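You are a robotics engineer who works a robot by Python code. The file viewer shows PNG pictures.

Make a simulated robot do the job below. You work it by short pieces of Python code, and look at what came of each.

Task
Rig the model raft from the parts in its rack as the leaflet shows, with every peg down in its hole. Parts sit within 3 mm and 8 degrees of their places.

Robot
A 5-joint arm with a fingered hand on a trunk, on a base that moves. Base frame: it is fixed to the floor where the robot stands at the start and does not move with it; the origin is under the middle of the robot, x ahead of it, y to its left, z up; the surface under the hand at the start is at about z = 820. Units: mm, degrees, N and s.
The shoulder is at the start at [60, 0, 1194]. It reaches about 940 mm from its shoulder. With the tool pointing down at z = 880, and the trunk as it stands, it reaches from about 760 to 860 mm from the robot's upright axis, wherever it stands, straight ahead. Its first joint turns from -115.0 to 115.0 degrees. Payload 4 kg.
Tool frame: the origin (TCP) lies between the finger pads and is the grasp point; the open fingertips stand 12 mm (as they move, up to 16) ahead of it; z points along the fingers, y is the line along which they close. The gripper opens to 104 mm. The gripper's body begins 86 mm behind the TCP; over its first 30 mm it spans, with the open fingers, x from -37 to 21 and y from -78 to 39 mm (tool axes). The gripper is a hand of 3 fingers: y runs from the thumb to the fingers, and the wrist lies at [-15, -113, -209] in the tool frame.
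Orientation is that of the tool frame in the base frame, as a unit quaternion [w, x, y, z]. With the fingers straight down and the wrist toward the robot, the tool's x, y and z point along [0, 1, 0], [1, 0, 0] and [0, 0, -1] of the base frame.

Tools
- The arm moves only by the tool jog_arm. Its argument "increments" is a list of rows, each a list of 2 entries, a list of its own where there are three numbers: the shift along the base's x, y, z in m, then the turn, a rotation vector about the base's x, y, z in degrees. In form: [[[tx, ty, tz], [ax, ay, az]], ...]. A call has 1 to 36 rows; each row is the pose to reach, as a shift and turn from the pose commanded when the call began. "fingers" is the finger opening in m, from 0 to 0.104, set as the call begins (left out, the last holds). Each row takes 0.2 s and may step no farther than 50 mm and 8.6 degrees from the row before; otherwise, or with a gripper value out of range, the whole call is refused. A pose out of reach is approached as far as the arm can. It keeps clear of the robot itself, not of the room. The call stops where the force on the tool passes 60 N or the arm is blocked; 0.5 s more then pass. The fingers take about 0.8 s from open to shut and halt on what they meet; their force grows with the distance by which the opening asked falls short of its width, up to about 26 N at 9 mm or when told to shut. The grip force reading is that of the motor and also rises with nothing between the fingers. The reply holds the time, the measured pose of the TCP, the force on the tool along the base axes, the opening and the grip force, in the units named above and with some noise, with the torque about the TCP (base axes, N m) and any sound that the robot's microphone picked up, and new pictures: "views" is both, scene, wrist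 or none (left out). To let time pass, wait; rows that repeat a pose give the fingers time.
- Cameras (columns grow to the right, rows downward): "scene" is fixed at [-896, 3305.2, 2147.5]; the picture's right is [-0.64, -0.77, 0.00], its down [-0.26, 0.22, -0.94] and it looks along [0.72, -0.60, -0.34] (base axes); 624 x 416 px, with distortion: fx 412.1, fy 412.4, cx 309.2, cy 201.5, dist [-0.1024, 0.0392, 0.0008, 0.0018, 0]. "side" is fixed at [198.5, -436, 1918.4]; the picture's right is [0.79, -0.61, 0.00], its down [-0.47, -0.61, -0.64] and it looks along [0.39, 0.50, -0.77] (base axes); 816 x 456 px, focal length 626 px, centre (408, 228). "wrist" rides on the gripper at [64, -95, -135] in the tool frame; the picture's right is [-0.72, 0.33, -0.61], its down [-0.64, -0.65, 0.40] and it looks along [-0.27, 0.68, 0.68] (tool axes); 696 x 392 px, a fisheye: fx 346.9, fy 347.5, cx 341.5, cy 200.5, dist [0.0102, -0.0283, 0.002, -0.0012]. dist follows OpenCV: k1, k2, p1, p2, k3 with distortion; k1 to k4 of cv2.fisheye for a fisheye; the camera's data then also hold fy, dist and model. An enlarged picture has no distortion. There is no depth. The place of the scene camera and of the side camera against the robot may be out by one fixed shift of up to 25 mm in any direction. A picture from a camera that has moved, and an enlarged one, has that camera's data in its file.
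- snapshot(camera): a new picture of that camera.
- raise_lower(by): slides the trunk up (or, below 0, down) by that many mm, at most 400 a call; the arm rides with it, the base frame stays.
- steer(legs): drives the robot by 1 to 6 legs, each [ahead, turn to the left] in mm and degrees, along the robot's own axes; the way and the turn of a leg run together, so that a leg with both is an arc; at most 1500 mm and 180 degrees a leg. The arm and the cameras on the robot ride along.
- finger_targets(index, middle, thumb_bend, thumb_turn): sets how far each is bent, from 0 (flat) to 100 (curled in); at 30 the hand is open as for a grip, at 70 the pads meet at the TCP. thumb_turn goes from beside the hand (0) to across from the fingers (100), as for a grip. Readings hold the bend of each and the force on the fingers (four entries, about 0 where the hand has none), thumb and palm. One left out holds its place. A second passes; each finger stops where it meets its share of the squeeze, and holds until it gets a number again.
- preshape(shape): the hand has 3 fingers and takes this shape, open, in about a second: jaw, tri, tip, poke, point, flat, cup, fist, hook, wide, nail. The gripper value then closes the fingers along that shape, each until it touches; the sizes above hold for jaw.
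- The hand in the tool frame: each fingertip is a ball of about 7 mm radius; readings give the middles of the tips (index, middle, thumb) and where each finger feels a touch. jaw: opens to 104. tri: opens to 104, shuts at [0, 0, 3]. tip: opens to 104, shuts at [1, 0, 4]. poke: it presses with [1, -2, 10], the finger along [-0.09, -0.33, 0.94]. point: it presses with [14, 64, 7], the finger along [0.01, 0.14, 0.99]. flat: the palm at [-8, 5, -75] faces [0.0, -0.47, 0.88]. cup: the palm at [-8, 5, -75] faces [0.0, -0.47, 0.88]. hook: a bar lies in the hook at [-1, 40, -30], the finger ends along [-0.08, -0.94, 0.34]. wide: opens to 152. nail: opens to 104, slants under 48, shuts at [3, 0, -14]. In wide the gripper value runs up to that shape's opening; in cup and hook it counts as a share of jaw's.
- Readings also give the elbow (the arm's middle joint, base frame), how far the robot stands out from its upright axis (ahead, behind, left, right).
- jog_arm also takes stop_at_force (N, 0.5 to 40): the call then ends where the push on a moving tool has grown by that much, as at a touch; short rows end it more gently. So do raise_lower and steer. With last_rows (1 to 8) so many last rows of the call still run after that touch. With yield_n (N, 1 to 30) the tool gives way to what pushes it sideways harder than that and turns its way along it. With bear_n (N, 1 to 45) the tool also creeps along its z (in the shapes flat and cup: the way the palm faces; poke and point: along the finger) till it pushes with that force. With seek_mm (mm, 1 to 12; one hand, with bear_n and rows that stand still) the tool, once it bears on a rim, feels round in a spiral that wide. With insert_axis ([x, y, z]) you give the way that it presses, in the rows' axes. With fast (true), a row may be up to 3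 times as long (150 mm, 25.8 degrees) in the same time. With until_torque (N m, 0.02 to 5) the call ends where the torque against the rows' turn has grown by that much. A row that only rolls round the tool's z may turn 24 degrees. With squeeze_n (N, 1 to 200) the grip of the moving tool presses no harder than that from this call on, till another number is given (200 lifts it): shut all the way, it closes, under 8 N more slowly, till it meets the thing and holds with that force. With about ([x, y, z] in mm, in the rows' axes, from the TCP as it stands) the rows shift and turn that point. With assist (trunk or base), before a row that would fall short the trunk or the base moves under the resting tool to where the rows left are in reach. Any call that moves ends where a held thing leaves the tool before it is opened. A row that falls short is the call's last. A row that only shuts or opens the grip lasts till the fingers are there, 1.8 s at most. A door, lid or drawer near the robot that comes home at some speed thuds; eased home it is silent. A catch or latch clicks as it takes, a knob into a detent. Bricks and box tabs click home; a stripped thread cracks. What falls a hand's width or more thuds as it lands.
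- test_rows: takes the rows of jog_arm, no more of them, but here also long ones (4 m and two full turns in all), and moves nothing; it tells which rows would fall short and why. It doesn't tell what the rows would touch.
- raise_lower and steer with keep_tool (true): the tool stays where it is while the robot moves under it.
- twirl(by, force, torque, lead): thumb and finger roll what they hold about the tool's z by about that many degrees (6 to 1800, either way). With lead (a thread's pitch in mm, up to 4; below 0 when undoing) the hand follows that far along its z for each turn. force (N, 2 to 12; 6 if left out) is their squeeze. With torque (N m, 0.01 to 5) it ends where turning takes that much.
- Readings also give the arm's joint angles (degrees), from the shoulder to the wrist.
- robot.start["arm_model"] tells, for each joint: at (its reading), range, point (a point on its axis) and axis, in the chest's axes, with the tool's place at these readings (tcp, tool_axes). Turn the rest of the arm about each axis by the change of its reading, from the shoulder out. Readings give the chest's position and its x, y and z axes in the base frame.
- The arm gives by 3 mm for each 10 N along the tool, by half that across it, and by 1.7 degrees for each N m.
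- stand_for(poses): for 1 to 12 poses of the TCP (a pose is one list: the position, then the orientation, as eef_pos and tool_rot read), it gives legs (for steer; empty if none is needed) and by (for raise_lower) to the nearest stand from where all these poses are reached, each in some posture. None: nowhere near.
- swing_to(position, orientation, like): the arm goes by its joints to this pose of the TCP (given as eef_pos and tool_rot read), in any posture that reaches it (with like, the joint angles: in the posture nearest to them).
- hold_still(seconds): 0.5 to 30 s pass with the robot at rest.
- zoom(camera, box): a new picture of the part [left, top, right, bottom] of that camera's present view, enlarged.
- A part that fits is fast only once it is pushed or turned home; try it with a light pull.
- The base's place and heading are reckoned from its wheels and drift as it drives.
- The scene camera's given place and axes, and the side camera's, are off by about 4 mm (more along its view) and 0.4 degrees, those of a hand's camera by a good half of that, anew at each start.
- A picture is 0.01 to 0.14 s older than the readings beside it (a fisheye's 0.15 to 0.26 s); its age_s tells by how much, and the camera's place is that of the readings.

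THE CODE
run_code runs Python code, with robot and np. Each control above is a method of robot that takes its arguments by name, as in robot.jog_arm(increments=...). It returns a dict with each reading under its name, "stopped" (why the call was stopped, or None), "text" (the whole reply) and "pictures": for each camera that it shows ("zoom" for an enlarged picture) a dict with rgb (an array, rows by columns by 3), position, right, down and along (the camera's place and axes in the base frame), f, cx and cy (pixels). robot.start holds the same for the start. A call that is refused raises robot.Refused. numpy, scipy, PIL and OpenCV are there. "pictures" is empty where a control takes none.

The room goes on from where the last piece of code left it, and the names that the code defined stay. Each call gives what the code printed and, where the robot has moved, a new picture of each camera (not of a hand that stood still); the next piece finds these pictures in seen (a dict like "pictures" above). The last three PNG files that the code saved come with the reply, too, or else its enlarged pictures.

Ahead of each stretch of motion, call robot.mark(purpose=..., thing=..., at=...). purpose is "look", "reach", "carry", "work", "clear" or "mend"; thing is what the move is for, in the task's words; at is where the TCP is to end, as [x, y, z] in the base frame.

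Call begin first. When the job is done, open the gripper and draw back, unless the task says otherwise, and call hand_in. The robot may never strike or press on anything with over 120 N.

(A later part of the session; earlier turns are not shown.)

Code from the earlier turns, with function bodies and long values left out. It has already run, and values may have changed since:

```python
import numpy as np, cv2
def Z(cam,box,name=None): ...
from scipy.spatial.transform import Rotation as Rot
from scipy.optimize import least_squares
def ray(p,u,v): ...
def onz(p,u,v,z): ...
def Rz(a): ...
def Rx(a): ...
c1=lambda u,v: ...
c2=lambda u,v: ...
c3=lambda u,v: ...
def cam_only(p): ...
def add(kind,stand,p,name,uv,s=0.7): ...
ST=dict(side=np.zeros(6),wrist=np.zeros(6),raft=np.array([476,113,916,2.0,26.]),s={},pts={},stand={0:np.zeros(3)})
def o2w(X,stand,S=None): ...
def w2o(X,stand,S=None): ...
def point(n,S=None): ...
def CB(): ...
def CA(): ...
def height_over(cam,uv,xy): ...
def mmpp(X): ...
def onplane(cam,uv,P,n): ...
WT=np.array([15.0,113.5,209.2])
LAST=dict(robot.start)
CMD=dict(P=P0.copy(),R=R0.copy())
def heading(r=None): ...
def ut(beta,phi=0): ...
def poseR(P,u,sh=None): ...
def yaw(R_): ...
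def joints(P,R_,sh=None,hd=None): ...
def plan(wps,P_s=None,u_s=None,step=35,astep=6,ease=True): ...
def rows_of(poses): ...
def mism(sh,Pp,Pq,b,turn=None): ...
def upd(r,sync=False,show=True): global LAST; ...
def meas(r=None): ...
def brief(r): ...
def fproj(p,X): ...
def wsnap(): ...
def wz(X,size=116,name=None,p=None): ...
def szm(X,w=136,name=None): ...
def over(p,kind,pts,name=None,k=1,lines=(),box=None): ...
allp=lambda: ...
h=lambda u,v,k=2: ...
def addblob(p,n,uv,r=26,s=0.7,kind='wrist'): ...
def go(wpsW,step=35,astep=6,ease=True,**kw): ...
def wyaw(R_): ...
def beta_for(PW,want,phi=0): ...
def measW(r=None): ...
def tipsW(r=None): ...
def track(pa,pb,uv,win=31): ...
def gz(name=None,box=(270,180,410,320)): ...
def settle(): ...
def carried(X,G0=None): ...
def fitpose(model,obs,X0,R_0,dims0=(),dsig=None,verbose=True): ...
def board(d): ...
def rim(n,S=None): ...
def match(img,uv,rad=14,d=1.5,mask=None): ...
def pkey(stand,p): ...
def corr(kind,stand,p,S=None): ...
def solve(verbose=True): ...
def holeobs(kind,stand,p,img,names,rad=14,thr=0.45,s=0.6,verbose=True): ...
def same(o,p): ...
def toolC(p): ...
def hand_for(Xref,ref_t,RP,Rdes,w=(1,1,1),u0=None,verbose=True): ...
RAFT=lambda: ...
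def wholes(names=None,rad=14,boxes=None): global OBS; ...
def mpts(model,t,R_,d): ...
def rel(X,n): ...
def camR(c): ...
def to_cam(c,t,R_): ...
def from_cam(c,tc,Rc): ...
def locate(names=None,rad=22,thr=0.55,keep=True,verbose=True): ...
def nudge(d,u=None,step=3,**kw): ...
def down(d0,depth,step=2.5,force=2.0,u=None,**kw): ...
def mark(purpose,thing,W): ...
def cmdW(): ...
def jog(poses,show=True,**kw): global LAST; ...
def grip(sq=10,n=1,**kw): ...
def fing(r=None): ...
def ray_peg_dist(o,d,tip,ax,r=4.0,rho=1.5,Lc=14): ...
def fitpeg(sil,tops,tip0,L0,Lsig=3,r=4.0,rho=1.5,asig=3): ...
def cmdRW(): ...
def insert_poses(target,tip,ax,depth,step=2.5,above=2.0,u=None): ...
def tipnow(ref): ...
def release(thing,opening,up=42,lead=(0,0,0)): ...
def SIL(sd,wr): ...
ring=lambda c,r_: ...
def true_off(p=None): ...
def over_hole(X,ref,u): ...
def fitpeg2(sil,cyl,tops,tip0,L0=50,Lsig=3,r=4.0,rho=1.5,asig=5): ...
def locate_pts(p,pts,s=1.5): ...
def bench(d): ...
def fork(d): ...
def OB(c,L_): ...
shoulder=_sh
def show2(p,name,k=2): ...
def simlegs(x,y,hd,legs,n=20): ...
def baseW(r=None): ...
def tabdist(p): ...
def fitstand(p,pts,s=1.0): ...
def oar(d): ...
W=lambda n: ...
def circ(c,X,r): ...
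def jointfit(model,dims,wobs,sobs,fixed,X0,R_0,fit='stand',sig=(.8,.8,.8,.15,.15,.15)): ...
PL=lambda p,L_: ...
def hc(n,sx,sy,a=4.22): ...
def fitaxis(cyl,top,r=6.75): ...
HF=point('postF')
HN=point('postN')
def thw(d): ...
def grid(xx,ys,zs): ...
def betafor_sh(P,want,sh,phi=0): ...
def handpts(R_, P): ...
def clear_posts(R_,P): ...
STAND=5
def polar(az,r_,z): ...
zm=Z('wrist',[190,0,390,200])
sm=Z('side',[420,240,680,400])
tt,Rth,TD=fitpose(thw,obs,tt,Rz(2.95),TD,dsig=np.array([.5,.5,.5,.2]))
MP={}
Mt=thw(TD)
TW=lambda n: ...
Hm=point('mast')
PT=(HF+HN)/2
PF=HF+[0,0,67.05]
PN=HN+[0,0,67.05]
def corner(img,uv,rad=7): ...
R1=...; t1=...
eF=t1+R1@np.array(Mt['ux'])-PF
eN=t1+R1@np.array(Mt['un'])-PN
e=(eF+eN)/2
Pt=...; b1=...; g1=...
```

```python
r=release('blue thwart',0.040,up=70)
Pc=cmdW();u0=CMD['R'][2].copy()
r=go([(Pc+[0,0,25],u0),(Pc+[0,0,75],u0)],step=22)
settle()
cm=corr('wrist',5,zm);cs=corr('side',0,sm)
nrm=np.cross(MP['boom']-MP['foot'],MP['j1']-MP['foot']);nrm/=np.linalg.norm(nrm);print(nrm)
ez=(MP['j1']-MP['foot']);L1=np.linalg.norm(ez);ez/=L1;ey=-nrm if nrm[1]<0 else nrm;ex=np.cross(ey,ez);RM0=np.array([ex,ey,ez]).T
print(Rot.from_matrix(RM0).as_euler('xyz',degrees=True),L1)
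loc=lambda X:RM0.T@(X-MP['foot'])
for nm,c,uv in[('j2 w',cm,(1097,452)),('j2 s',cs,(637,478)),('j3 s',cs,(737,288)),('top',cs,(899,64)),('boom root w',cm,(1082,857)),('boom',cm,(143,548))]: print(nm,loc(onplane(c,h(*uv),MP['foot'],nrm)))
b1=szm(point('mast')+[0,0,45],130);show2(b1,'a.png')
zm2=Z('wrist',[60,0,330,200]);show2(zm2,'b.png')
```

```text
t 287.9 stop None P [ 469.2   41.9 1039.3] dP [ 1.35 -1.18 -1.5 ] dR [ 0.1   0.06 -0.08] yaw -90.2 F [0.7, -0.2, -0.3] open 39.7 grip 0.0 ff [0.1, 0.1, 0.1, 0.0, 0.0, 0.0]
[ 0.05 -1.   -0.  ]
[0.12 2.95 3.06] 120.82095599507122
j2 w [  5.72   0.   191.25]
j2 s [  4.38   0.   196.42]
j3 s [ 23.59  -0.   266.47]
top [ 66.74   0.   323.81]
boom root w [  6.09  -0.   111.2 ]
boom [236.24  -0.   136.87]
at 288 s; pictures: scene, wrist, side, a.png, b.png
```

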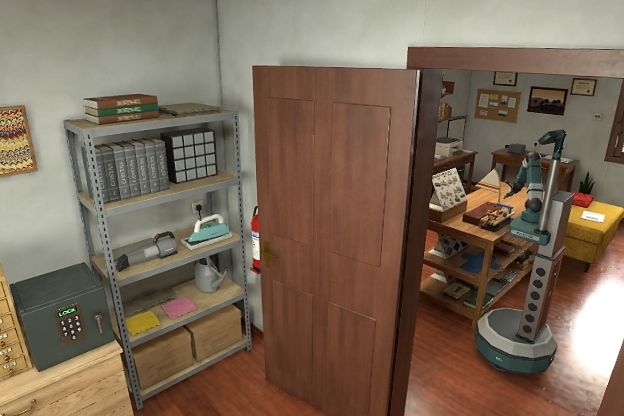

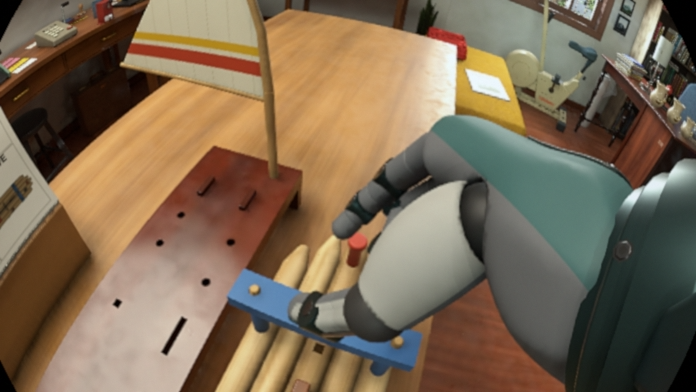

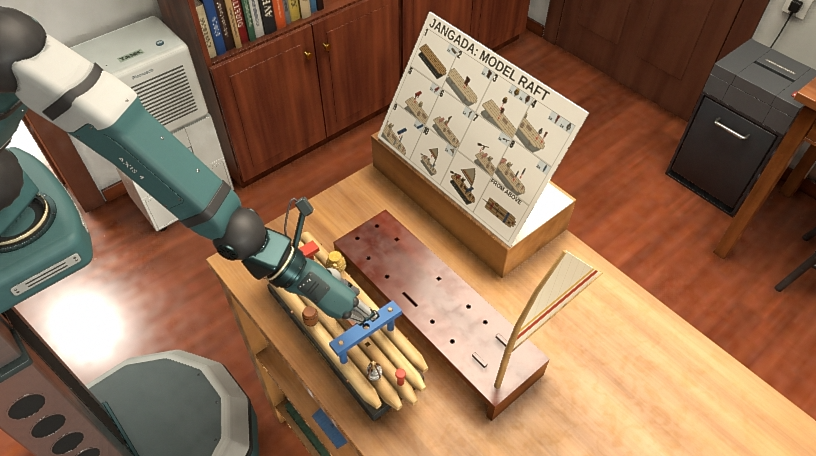

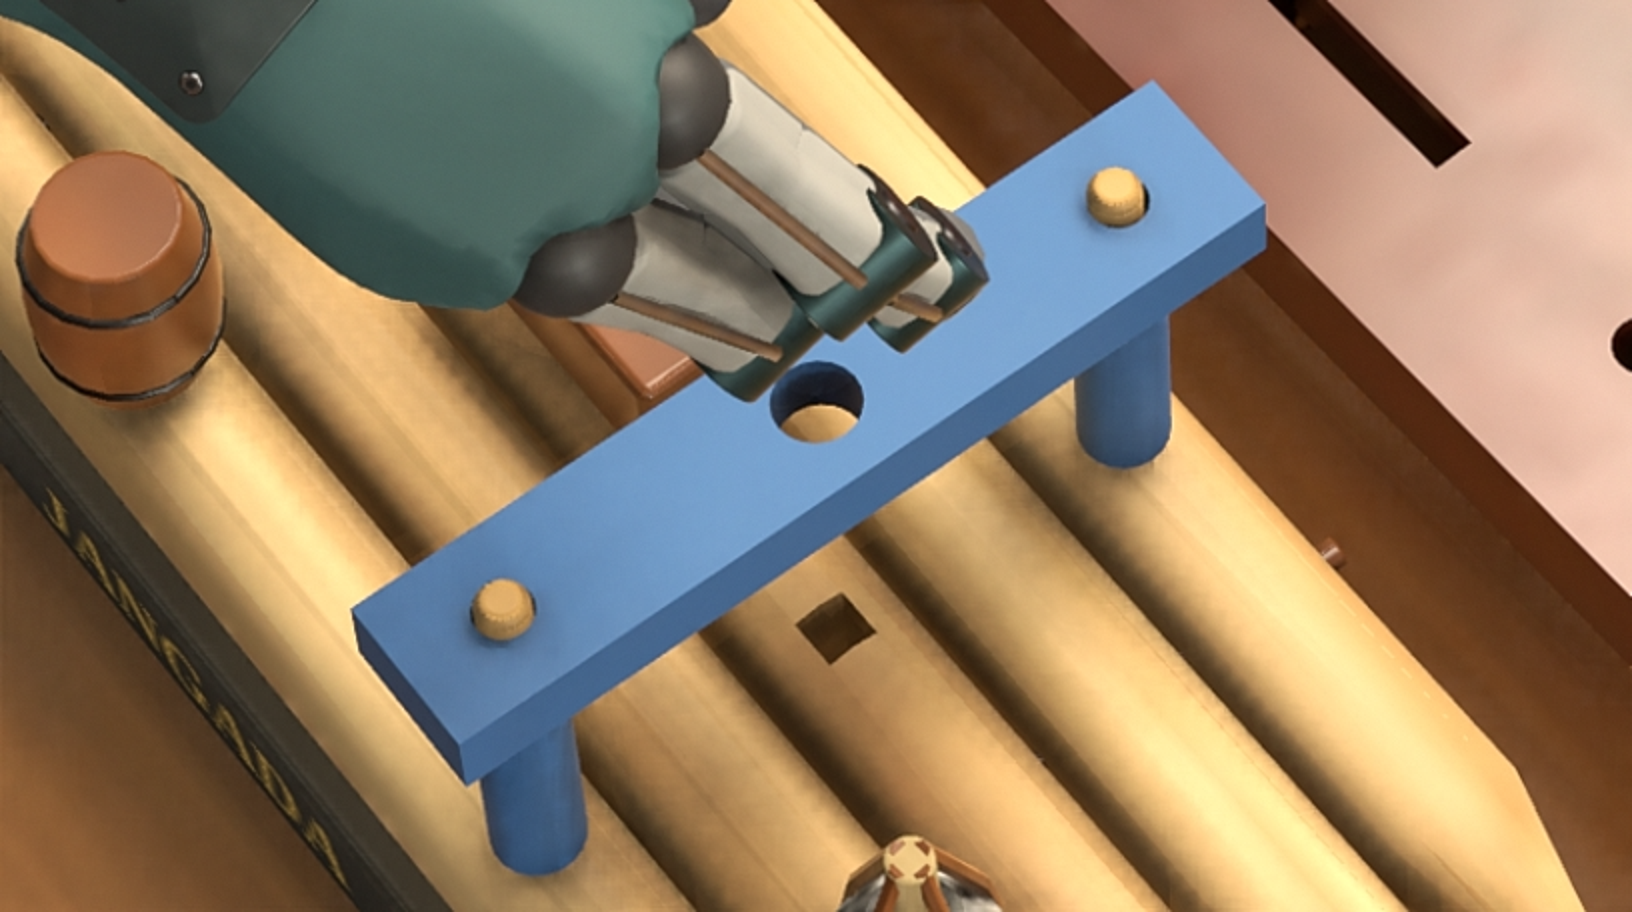

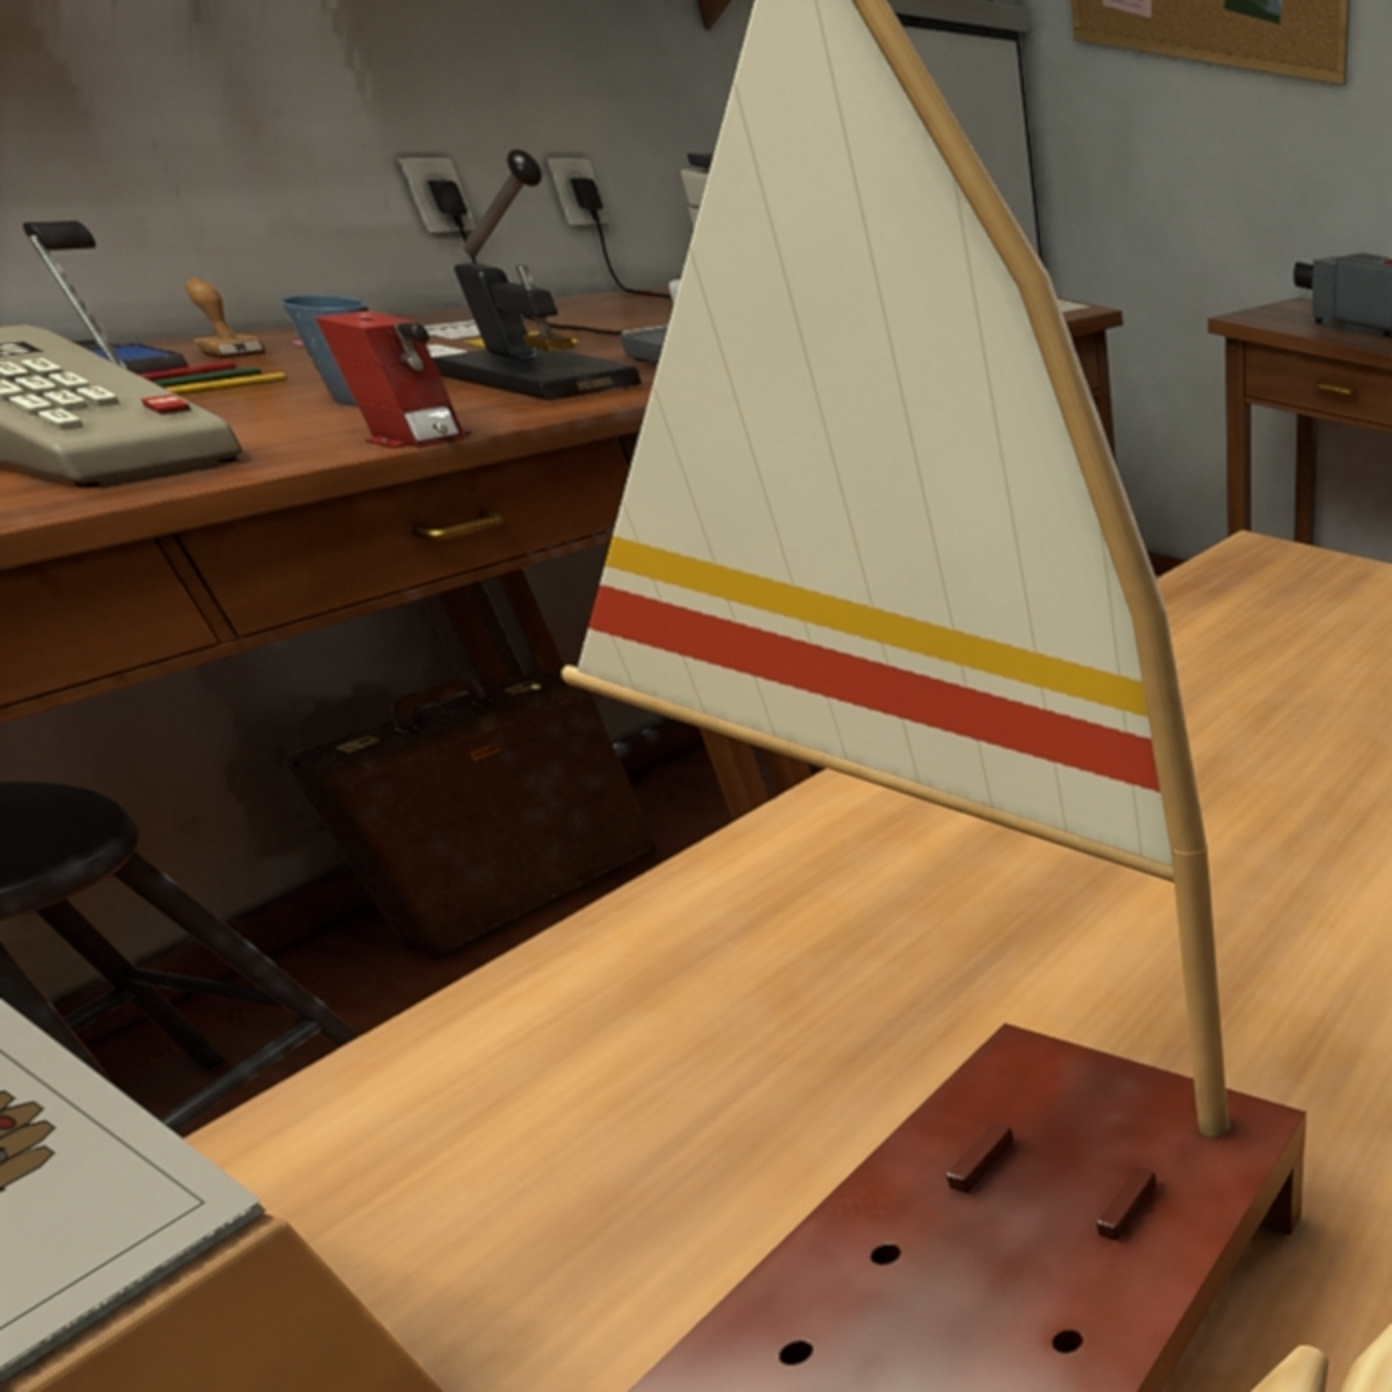

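```python
cs=corr('side',0,b1)
for uv,H_ in(((1116,189),HF),((504,602),HN)):
    o,d=ray(cs,*h(*uv));t_=((H_-o)[:2]@d[:2])/(d[:2]@d[:2]);print('pin top',o+d*t_-H_)
obs=OB(cs,[('tax',(1153,80),.6),('tfx',(1265,205),.6),('bfx',(1266,249),.6),('tfn',(461,742),.6),('bfn',(469,784),.6),('tan',(351,610),.6),('hm',(817,402),.6)])
for zt in(970.0,970.7,971.4): print(zt,[np.round(onz(cs,*h(*uv),zt),1) for uv in((817,402),)],np.linalg.norm(onz(cs,*h(1153,80),zt)-onz(cs,*h(351,610),zt)))
tT,RT,_=fitpose(thw,obs,np.r_[PT[:2],971],Rz(1.7),TD,dsig=np.ones(4)*.01);print(tT-Hm)
s2=np.radians(4.5);d2=RM0@[np.sin(s2),0,np.cos(s2)]
HG=165.;Gm=MP['foot']+RM0@[(HG-120.8)*np.tan(s2),0,HG]
def u_for_x(Pw,d,u0=ut(-82)):
    Q=Rz(ST['stand'][STAND][2])
    f=lambda x:(Q@poseR(w2o(Pw,STAND),u0+[0,x[0],x[1]]))[:,0]-d
    x=least_squares(f,[0,0]).x;u=u0+[0,x[0],x[1]];return u/np.linalg.norm(u)
um=u_for_x(Gm,d2);Rm=Rz(ST['stand'][STAND][2])@poseR(w2o(Gm,STAND),um)
print(Gm,um,Rm,joints(w2o(Gm,STAND),poseR(w2o(Gm,STAND),um)),'wrist',Gm-Rm@WT,clear_posts(Rm,Gm))
sh=o2w(shoulder(),STAND);az=np.degrees(np.arctan2(*(Gm-sh)[[1,0]]));print(sh,az)
wps=[(Gm-Rm[:,2]*50,um),(Gm,um),(Gm+[0,0,140],um),(polar(az,585,1195),um),(polar(az,585,1073),um)]
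poses=[(w2o(p,STAND),poseR(w2o(p,STAND),u)) for p,u in wps]
for P_,R_ in poses: print(joints(P_,R_))
ps=plan([(w2o(p,STAND),u) for p,u in wps],step=45,astep=8,ease=False);print(len(ps))
print(robot.test_rows(increments=rows_of(ps[:36]))['text'][:400])
print([(j['range']) for j in robot.start['arm_model']['joints']] if 'joints' in robot.start['arm_model'] else robot.start['arm_model'])
```

```text
pin top [ 0.32 -0.22 64.94]
pin top [ 0.31 -0.15 65.81]
970.0 [array([477.8,  44.8, 970. ])] 136.17850943060765
970.7 [array([477.6,  44.4, 970.7])] 136.07687453514544
971.4 [array([477.4,  44.1, 971.4])] 135.97523963968328
t [477.92  44.85 969.83] rot [-0.47  0.23  1.01] dims [135.91  25.83  11.66  51.92] rms 0.76 sd [0.74 1.33 2.63 0.61 0.5  0.26]
[ 0.65  0.29 61.6 ]
[ 629.25 -148.47 1048.68] [ 0.99  0.04 -0.12] [[ 0.13 -0.27  0.95]
 [ 0.   -0.96 -0.27]
 [ 0.99  0.04 -0.12]] [ 57.   72.5  58.7 -36.9 641.7] wrist [ 458.36   17.75 1055.06] 44.50545832509188
[  81.76  518.39 1194.  ] -50.61387549408101
[ 59.1  65.2  73.5 -44.4 601. ]
[ 57.   72.5  58.7 -36.9 641.7]
[ 57.   56.8  64.6 -27.2 626.5]
[ 58.1  20.3 132.5 -58.5 348.4]
[ 58.1  41.6 129.  -76.3 366.7]
21
every row is in reach
fingertips at the last pose, as now bent (base frame): [[439.0, 32.0, 1073.0], [400.0, 77.0, 1069.0], [455.0, 84.0, 1071.0]]
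{'at': [-35.22, -17.39, 0.0, 132.51, 0.0, 27.89, 0.69], 'range': [[-112.0, 112.0], [-18.0, 155.0], [0.0, 0.0], [2.0, 147.0], [0.0, 0.0], [-115.0, 115.0], [-172.0, 172.0]], 'point': [[60.0, -0.1, -99.9], [60.0, -0.1, 0.1], [35.1, -17.7, 97.2], [6.3, -38.1, 335.1], [103.2, 30.3, 320.8], [281.5, 156.3, 218.4], [315.9, 180.6, 162.5]], 'axis': [[0.0, 0.0001, -1.0], [-0.5768, 0.8169, 0.0001], [0.0, 0.0, 0.0], [-0.5768, 0.8169, 0.0001], [0.0, 0.0, 0.0], [-0.5768, 0.8169, 0.0001], [0.4916, 0.3471, -0.7987]], 'slides': [False, False, False, False, False, False, False], 'tcp': [365.4, 234.5, 9.3], 'tool_axes': [[-0.5688, 0.8224, 0.0074], [0.8225, 0.5688, -0.0001], [-0.0043, 0.006, -1.0]]}
at 288 s; pictures: scene, wrist, side
```

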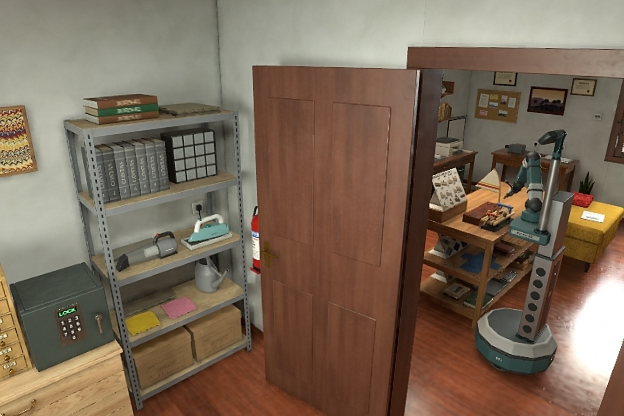

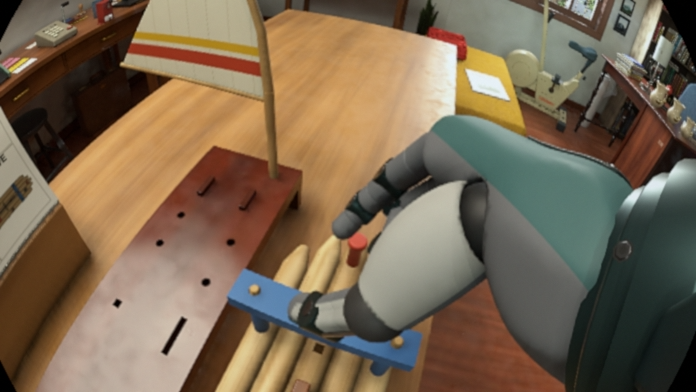

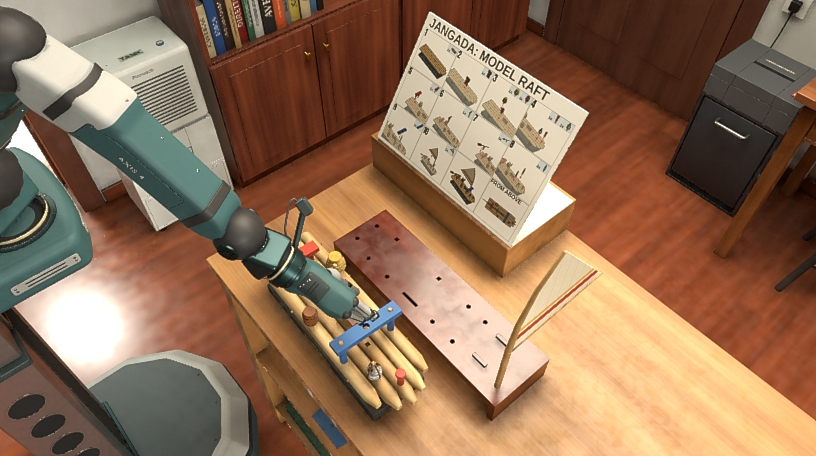

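```python
OFF=np.array([0.2,-2.5,0.5])
Gc=Gm-Rm@[-1.5,-0.5,2.5]-OFF
mark('reach','mast',Gc)
r=upd(robot.preshape(shape='jaw'))
pre=Gc-Rm[:,2]*40
r=go([((cmdW()+pre)/2+[-8,0,14],ut(-60)),(pre,um)],step=32,fingers=0.042)
settle();print(LAST['fingertips'],LAST['opening'])
g1=wz(Gm-[0,0,15],200);b1=szm(Gm+[-20,0,0],150);g2=wz(MP['foot']+[0,20,10],150)
show2(g1,'a.png');show2(b1,'b.png');show2(g2,'c.png')
```

```text
t 289.3 stop None P [ 469.4   41.9 1039.3] dP [ 1.55 -1.18 -1.5 ] dR [ 0.1   0.06 -0.08] yaw -90.2 F [0.2, 0.0, -0.4] open 94.2 grip 0.2 ff [0.1, 0.0, 0.0, 0.0, 0.1, 0.0]
t 292.4 stop None P [ 575.5 -143.7 1054.3] dP [-0.3  -0.77 -0.62] dR [-0.22  0.22 -0.09] yaw -108.3 F [-1.0, -0.6, -0.4] open 42.5 grip 0.0 ff [0.0, 0.1, 0.1, 0.0, 0.1, 0.1]
[[5.8, 26.8, 4.8], [-11.5, 29.2, 3.3], [0.0, -29.0, 2.8]] 42.5
at 293 s; pictures: scene, wrist, side, a.png, b.png, c.png
```

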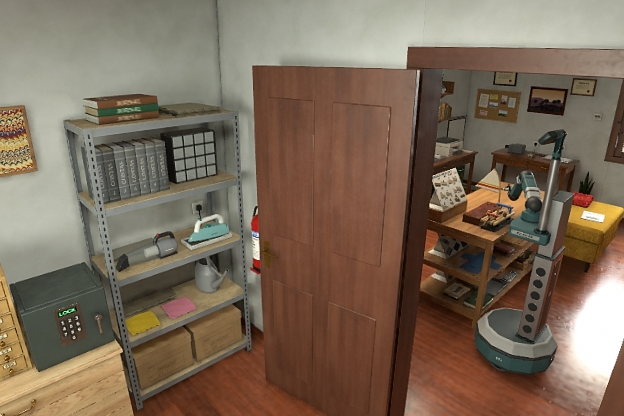

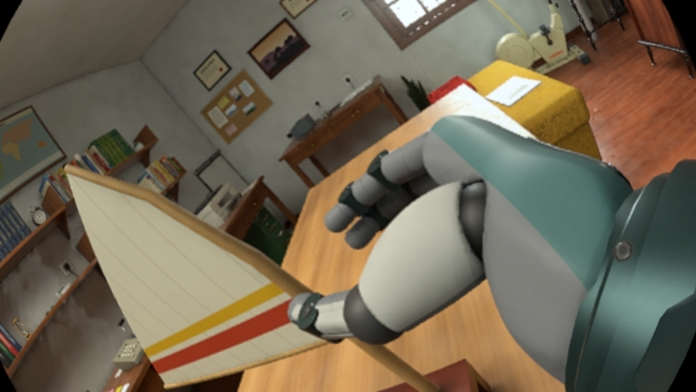

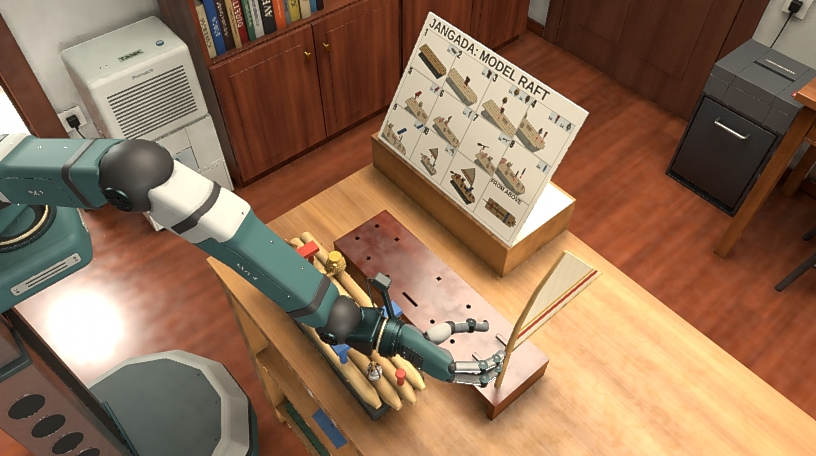

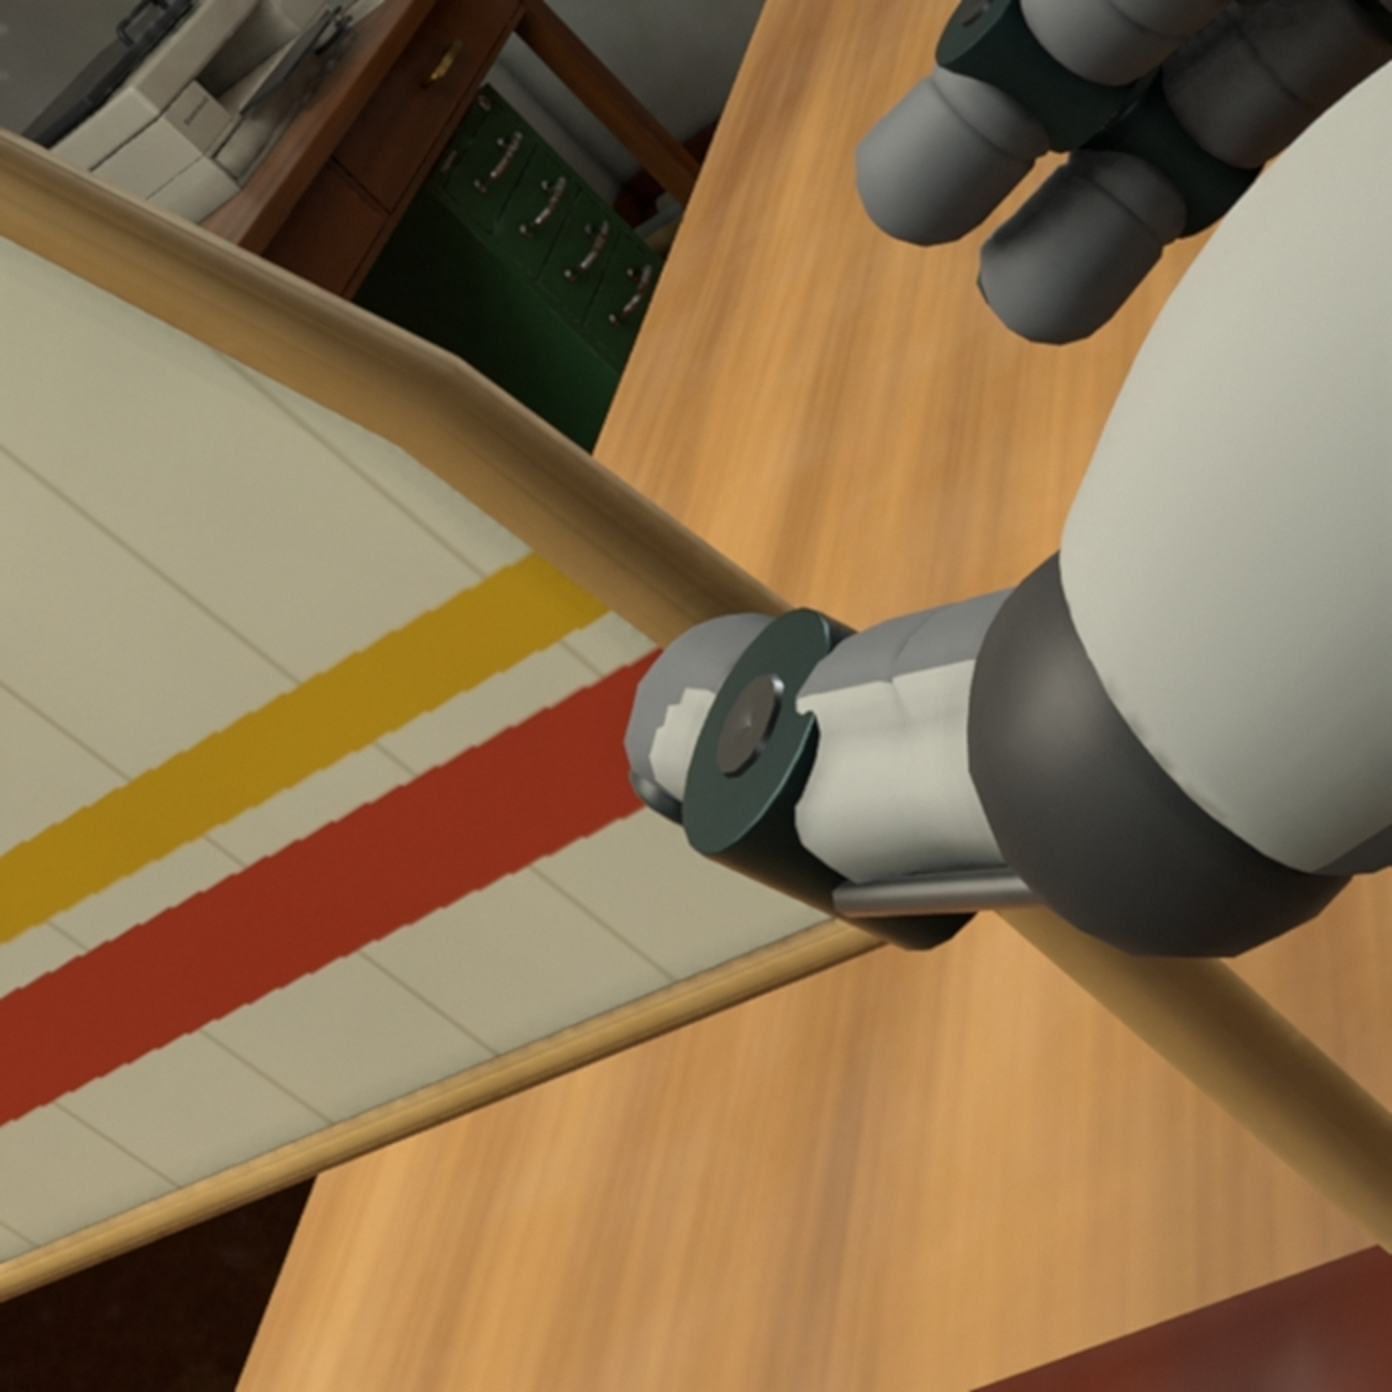

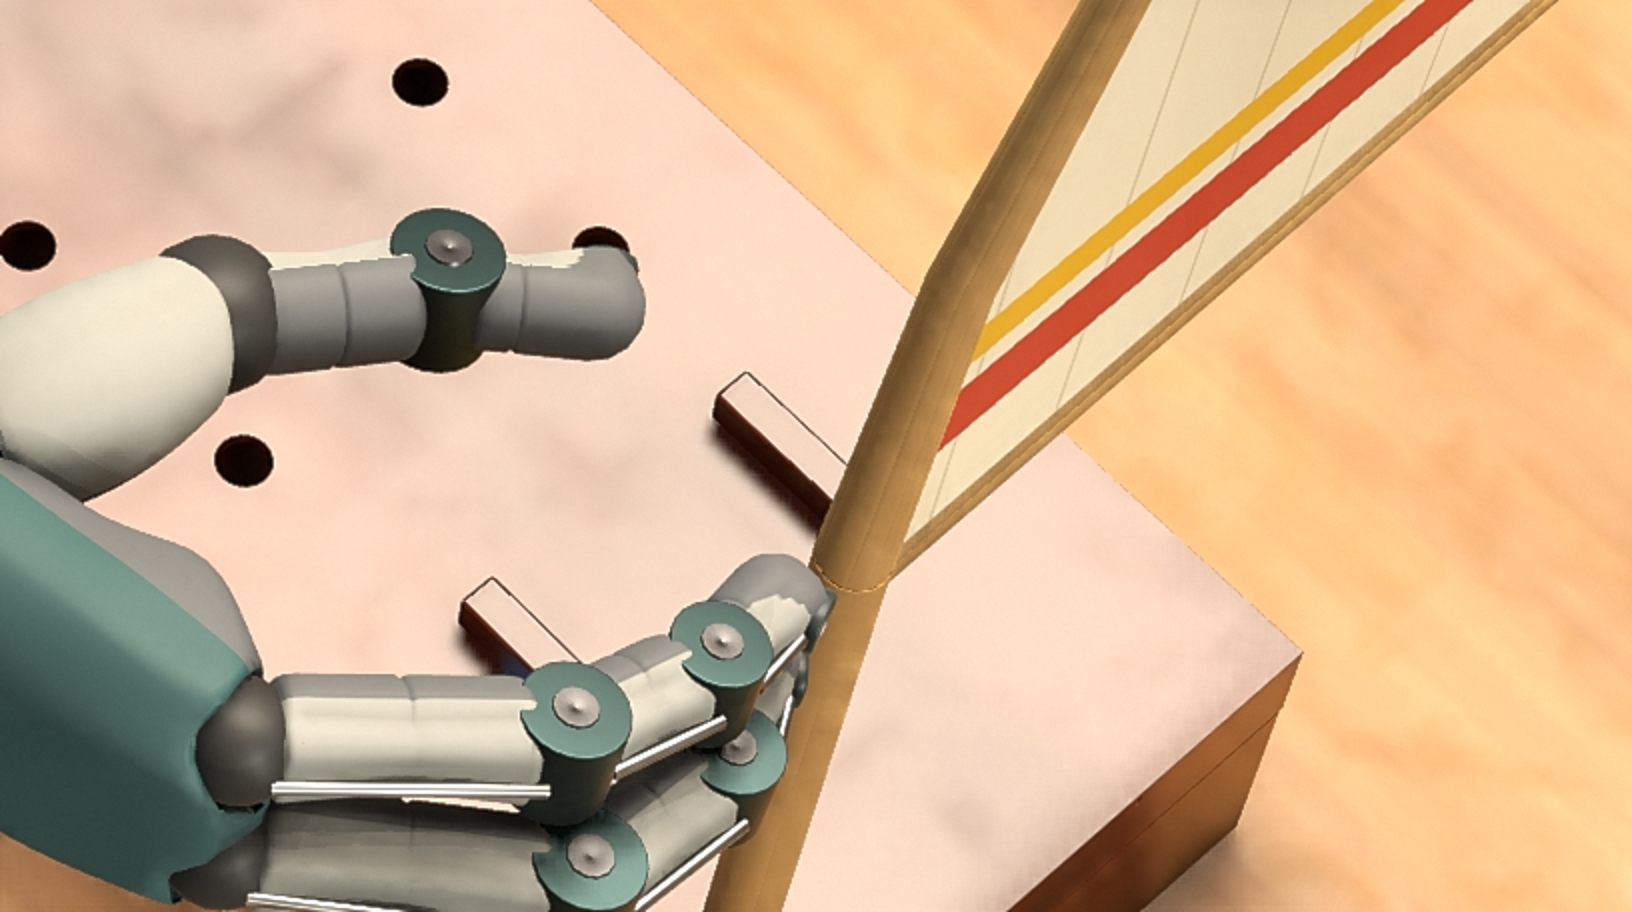

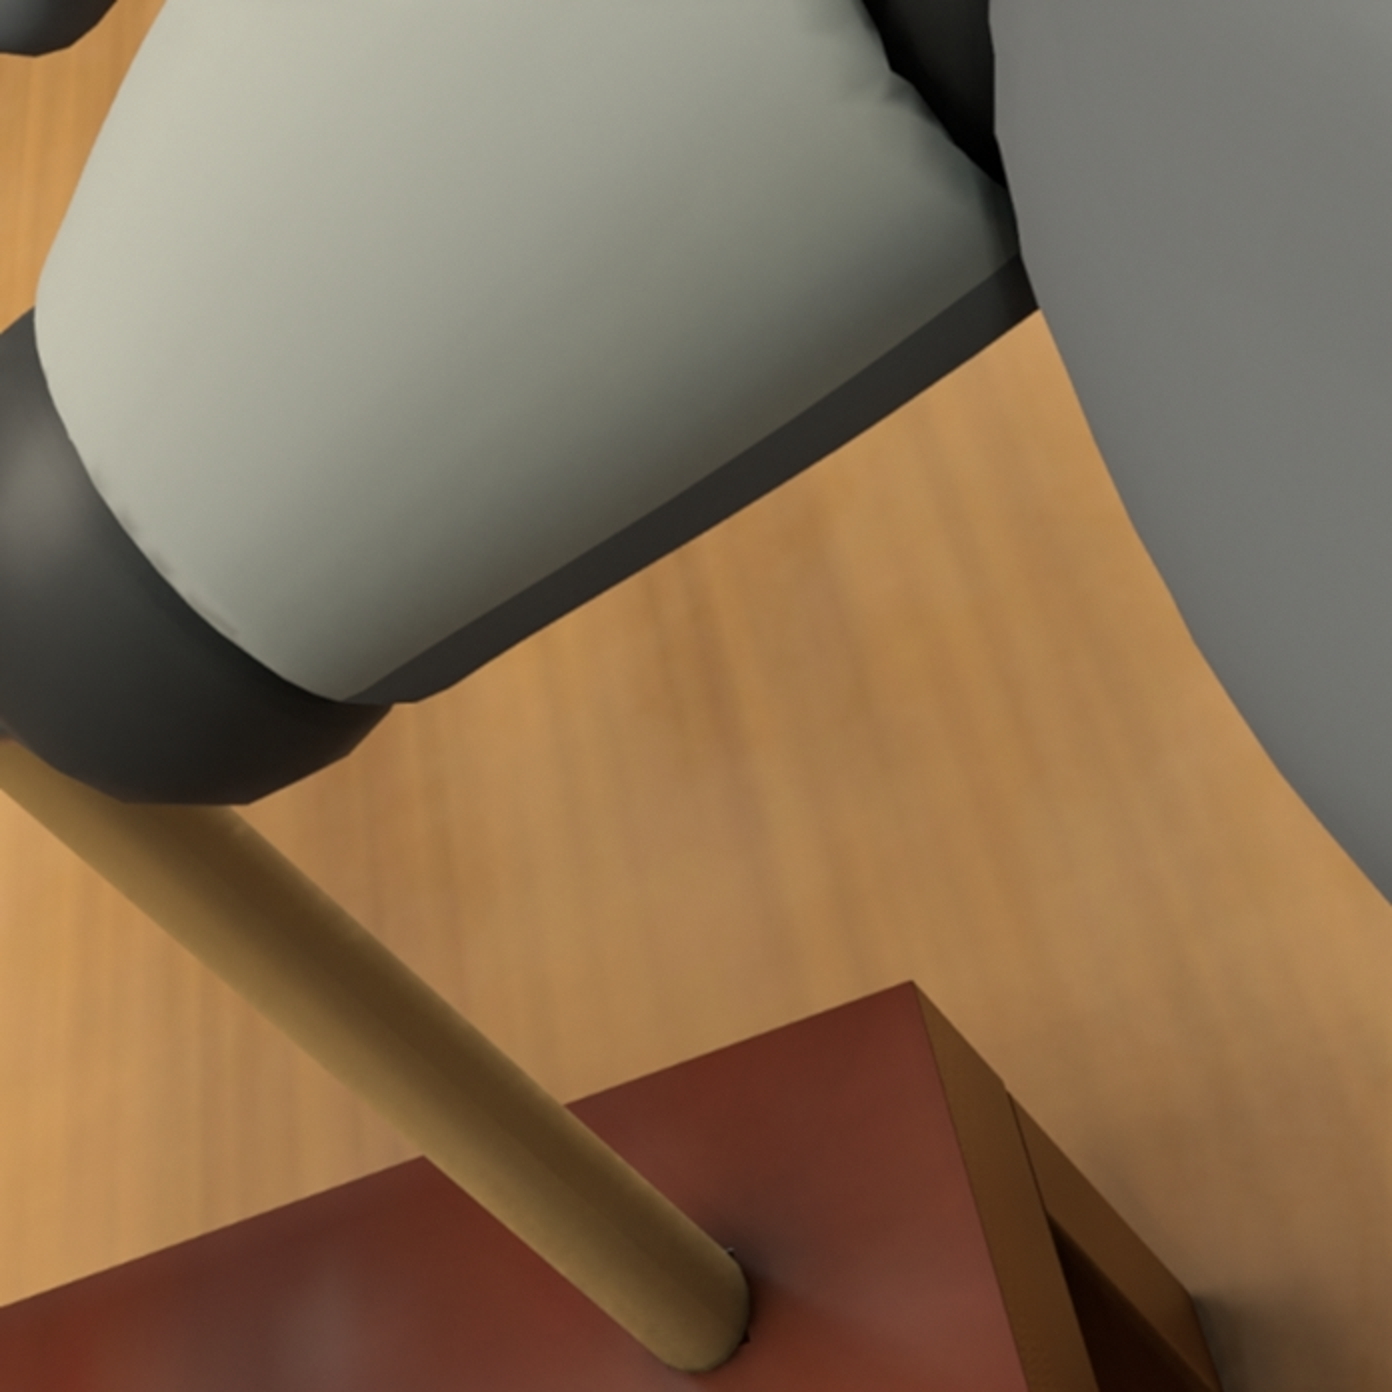

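```python
import inspect
c2=locate_pts(g2,[('rNR',h(913,981)),(MP['foot'],h(700,1310))])
print(true_off(g2))
print('cmd',cmdW(),'Gc',Gc,'Gm',Gm)
print(Rm, um)
print(MP)
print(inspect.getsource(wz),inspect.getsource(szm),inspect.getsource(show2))
print(LAST['text'])
```

```text
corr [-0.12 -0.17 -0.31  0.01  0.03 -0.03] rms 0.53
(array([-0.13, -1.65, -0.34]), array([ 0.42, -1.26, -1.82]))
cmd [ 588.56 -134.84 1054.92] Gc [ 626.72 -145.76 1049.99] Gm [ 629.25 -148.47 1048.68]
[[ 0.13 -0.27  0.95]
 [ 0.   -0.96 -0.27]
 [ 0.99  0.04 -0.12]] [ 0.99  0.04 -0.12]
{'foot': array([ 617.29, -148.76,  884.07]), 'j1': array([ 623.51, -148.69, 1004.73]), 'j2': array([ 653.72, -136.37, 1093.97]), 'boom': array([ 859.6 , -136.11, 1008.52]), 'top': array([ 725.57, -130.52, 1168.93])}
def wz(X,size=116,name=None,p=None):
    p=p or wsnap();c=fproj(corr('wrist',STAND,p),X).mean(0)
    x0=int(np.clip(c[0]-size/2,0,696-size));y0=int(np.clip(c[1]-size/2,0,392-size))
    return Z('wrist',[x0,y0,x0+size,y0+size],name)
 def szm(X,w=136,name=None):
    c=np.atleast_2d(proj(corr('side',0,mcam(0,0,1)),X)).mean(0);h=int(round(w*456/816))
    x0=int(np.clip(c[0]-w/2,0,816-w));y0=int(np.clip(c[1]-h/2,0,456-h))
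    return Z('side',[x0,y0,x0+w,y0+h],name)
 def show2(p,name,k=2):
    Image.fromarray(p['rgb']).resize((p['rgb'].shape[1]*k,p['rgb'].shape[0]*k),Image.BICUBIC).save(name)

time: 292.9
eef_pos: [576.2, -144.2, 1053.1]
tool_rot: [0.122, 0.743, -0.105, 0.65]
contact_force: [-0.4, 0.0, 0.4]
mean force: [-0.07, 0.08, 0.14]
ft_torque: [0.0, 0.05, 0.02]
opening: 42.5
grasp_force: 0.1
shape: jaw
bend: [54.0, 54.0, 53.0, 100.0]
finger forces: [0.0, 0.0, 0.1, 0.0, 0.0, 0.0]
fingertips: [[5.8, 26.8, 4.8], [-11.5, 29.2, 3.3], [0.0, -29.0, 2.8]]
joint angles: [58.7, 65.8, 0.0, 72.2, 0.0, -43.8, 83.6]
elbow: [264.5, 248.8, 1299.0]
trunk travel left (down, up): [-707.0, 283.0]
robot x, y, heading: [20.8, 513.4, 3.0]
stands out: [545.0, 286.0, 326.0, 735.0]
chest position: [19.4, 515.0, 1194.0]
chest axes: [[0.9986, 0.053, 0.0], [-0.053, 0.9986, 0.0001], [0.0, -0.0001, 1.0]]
at 293 s; pictures: none, as the robot has not moved
```

```python
pw=Z('wrist',[0,0,696,392]) if False else None
p=wsnap()
print(p.keys())
Rc=cmdRW()
tips_now=cmdW()+np.array([-0.1,-1.9,-0.3])+np.array(LAST['fingertips'])@Rc.T
tips_then=Gc+np.array([-0.1,-1.9,-0.3])+np.array(LAST['fingertips'])@Rm.T
print(tips_now,tips_then)
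a=wz(np.array([Gm]),260)
over(a,'wrist',[Gm,MP['j1'],MP['j2'],MP['foot']]+list(tips_now)+list(tips_then),'a.png',k=2,lines=[[MP['foot'],MP['j1'],MP['j2'],MP['top']]])
b=szm(np.array([Gm]),240)
over(b,'side',[Gm,MP['j1'],MP['j2'],MP['foot']]+list(tips_now)+list(tips_then),'b.png',k=2,lines=[[MP['foot'],MP['j1'],MP['j2'],MP['top']]])
```

```text
dict_keys(['position', 'right', 'down', 'along', 'f', 'cx', 'cy', 'fy', 'dist', 'model', 'age_s', 'rgb'])
[[ 585.76 -163.74 1060.85]
 [ 581.38 -165.6  1043.98]
 [ 599.76 -109.93 1053.12]] [[ 624.71 -174.73 1055.92]
 [ 620.39 -176.71 1039.05]
 [ 637.12 -120.53 1048.19]]
at 293 s; pictures: a.png, b.png
```

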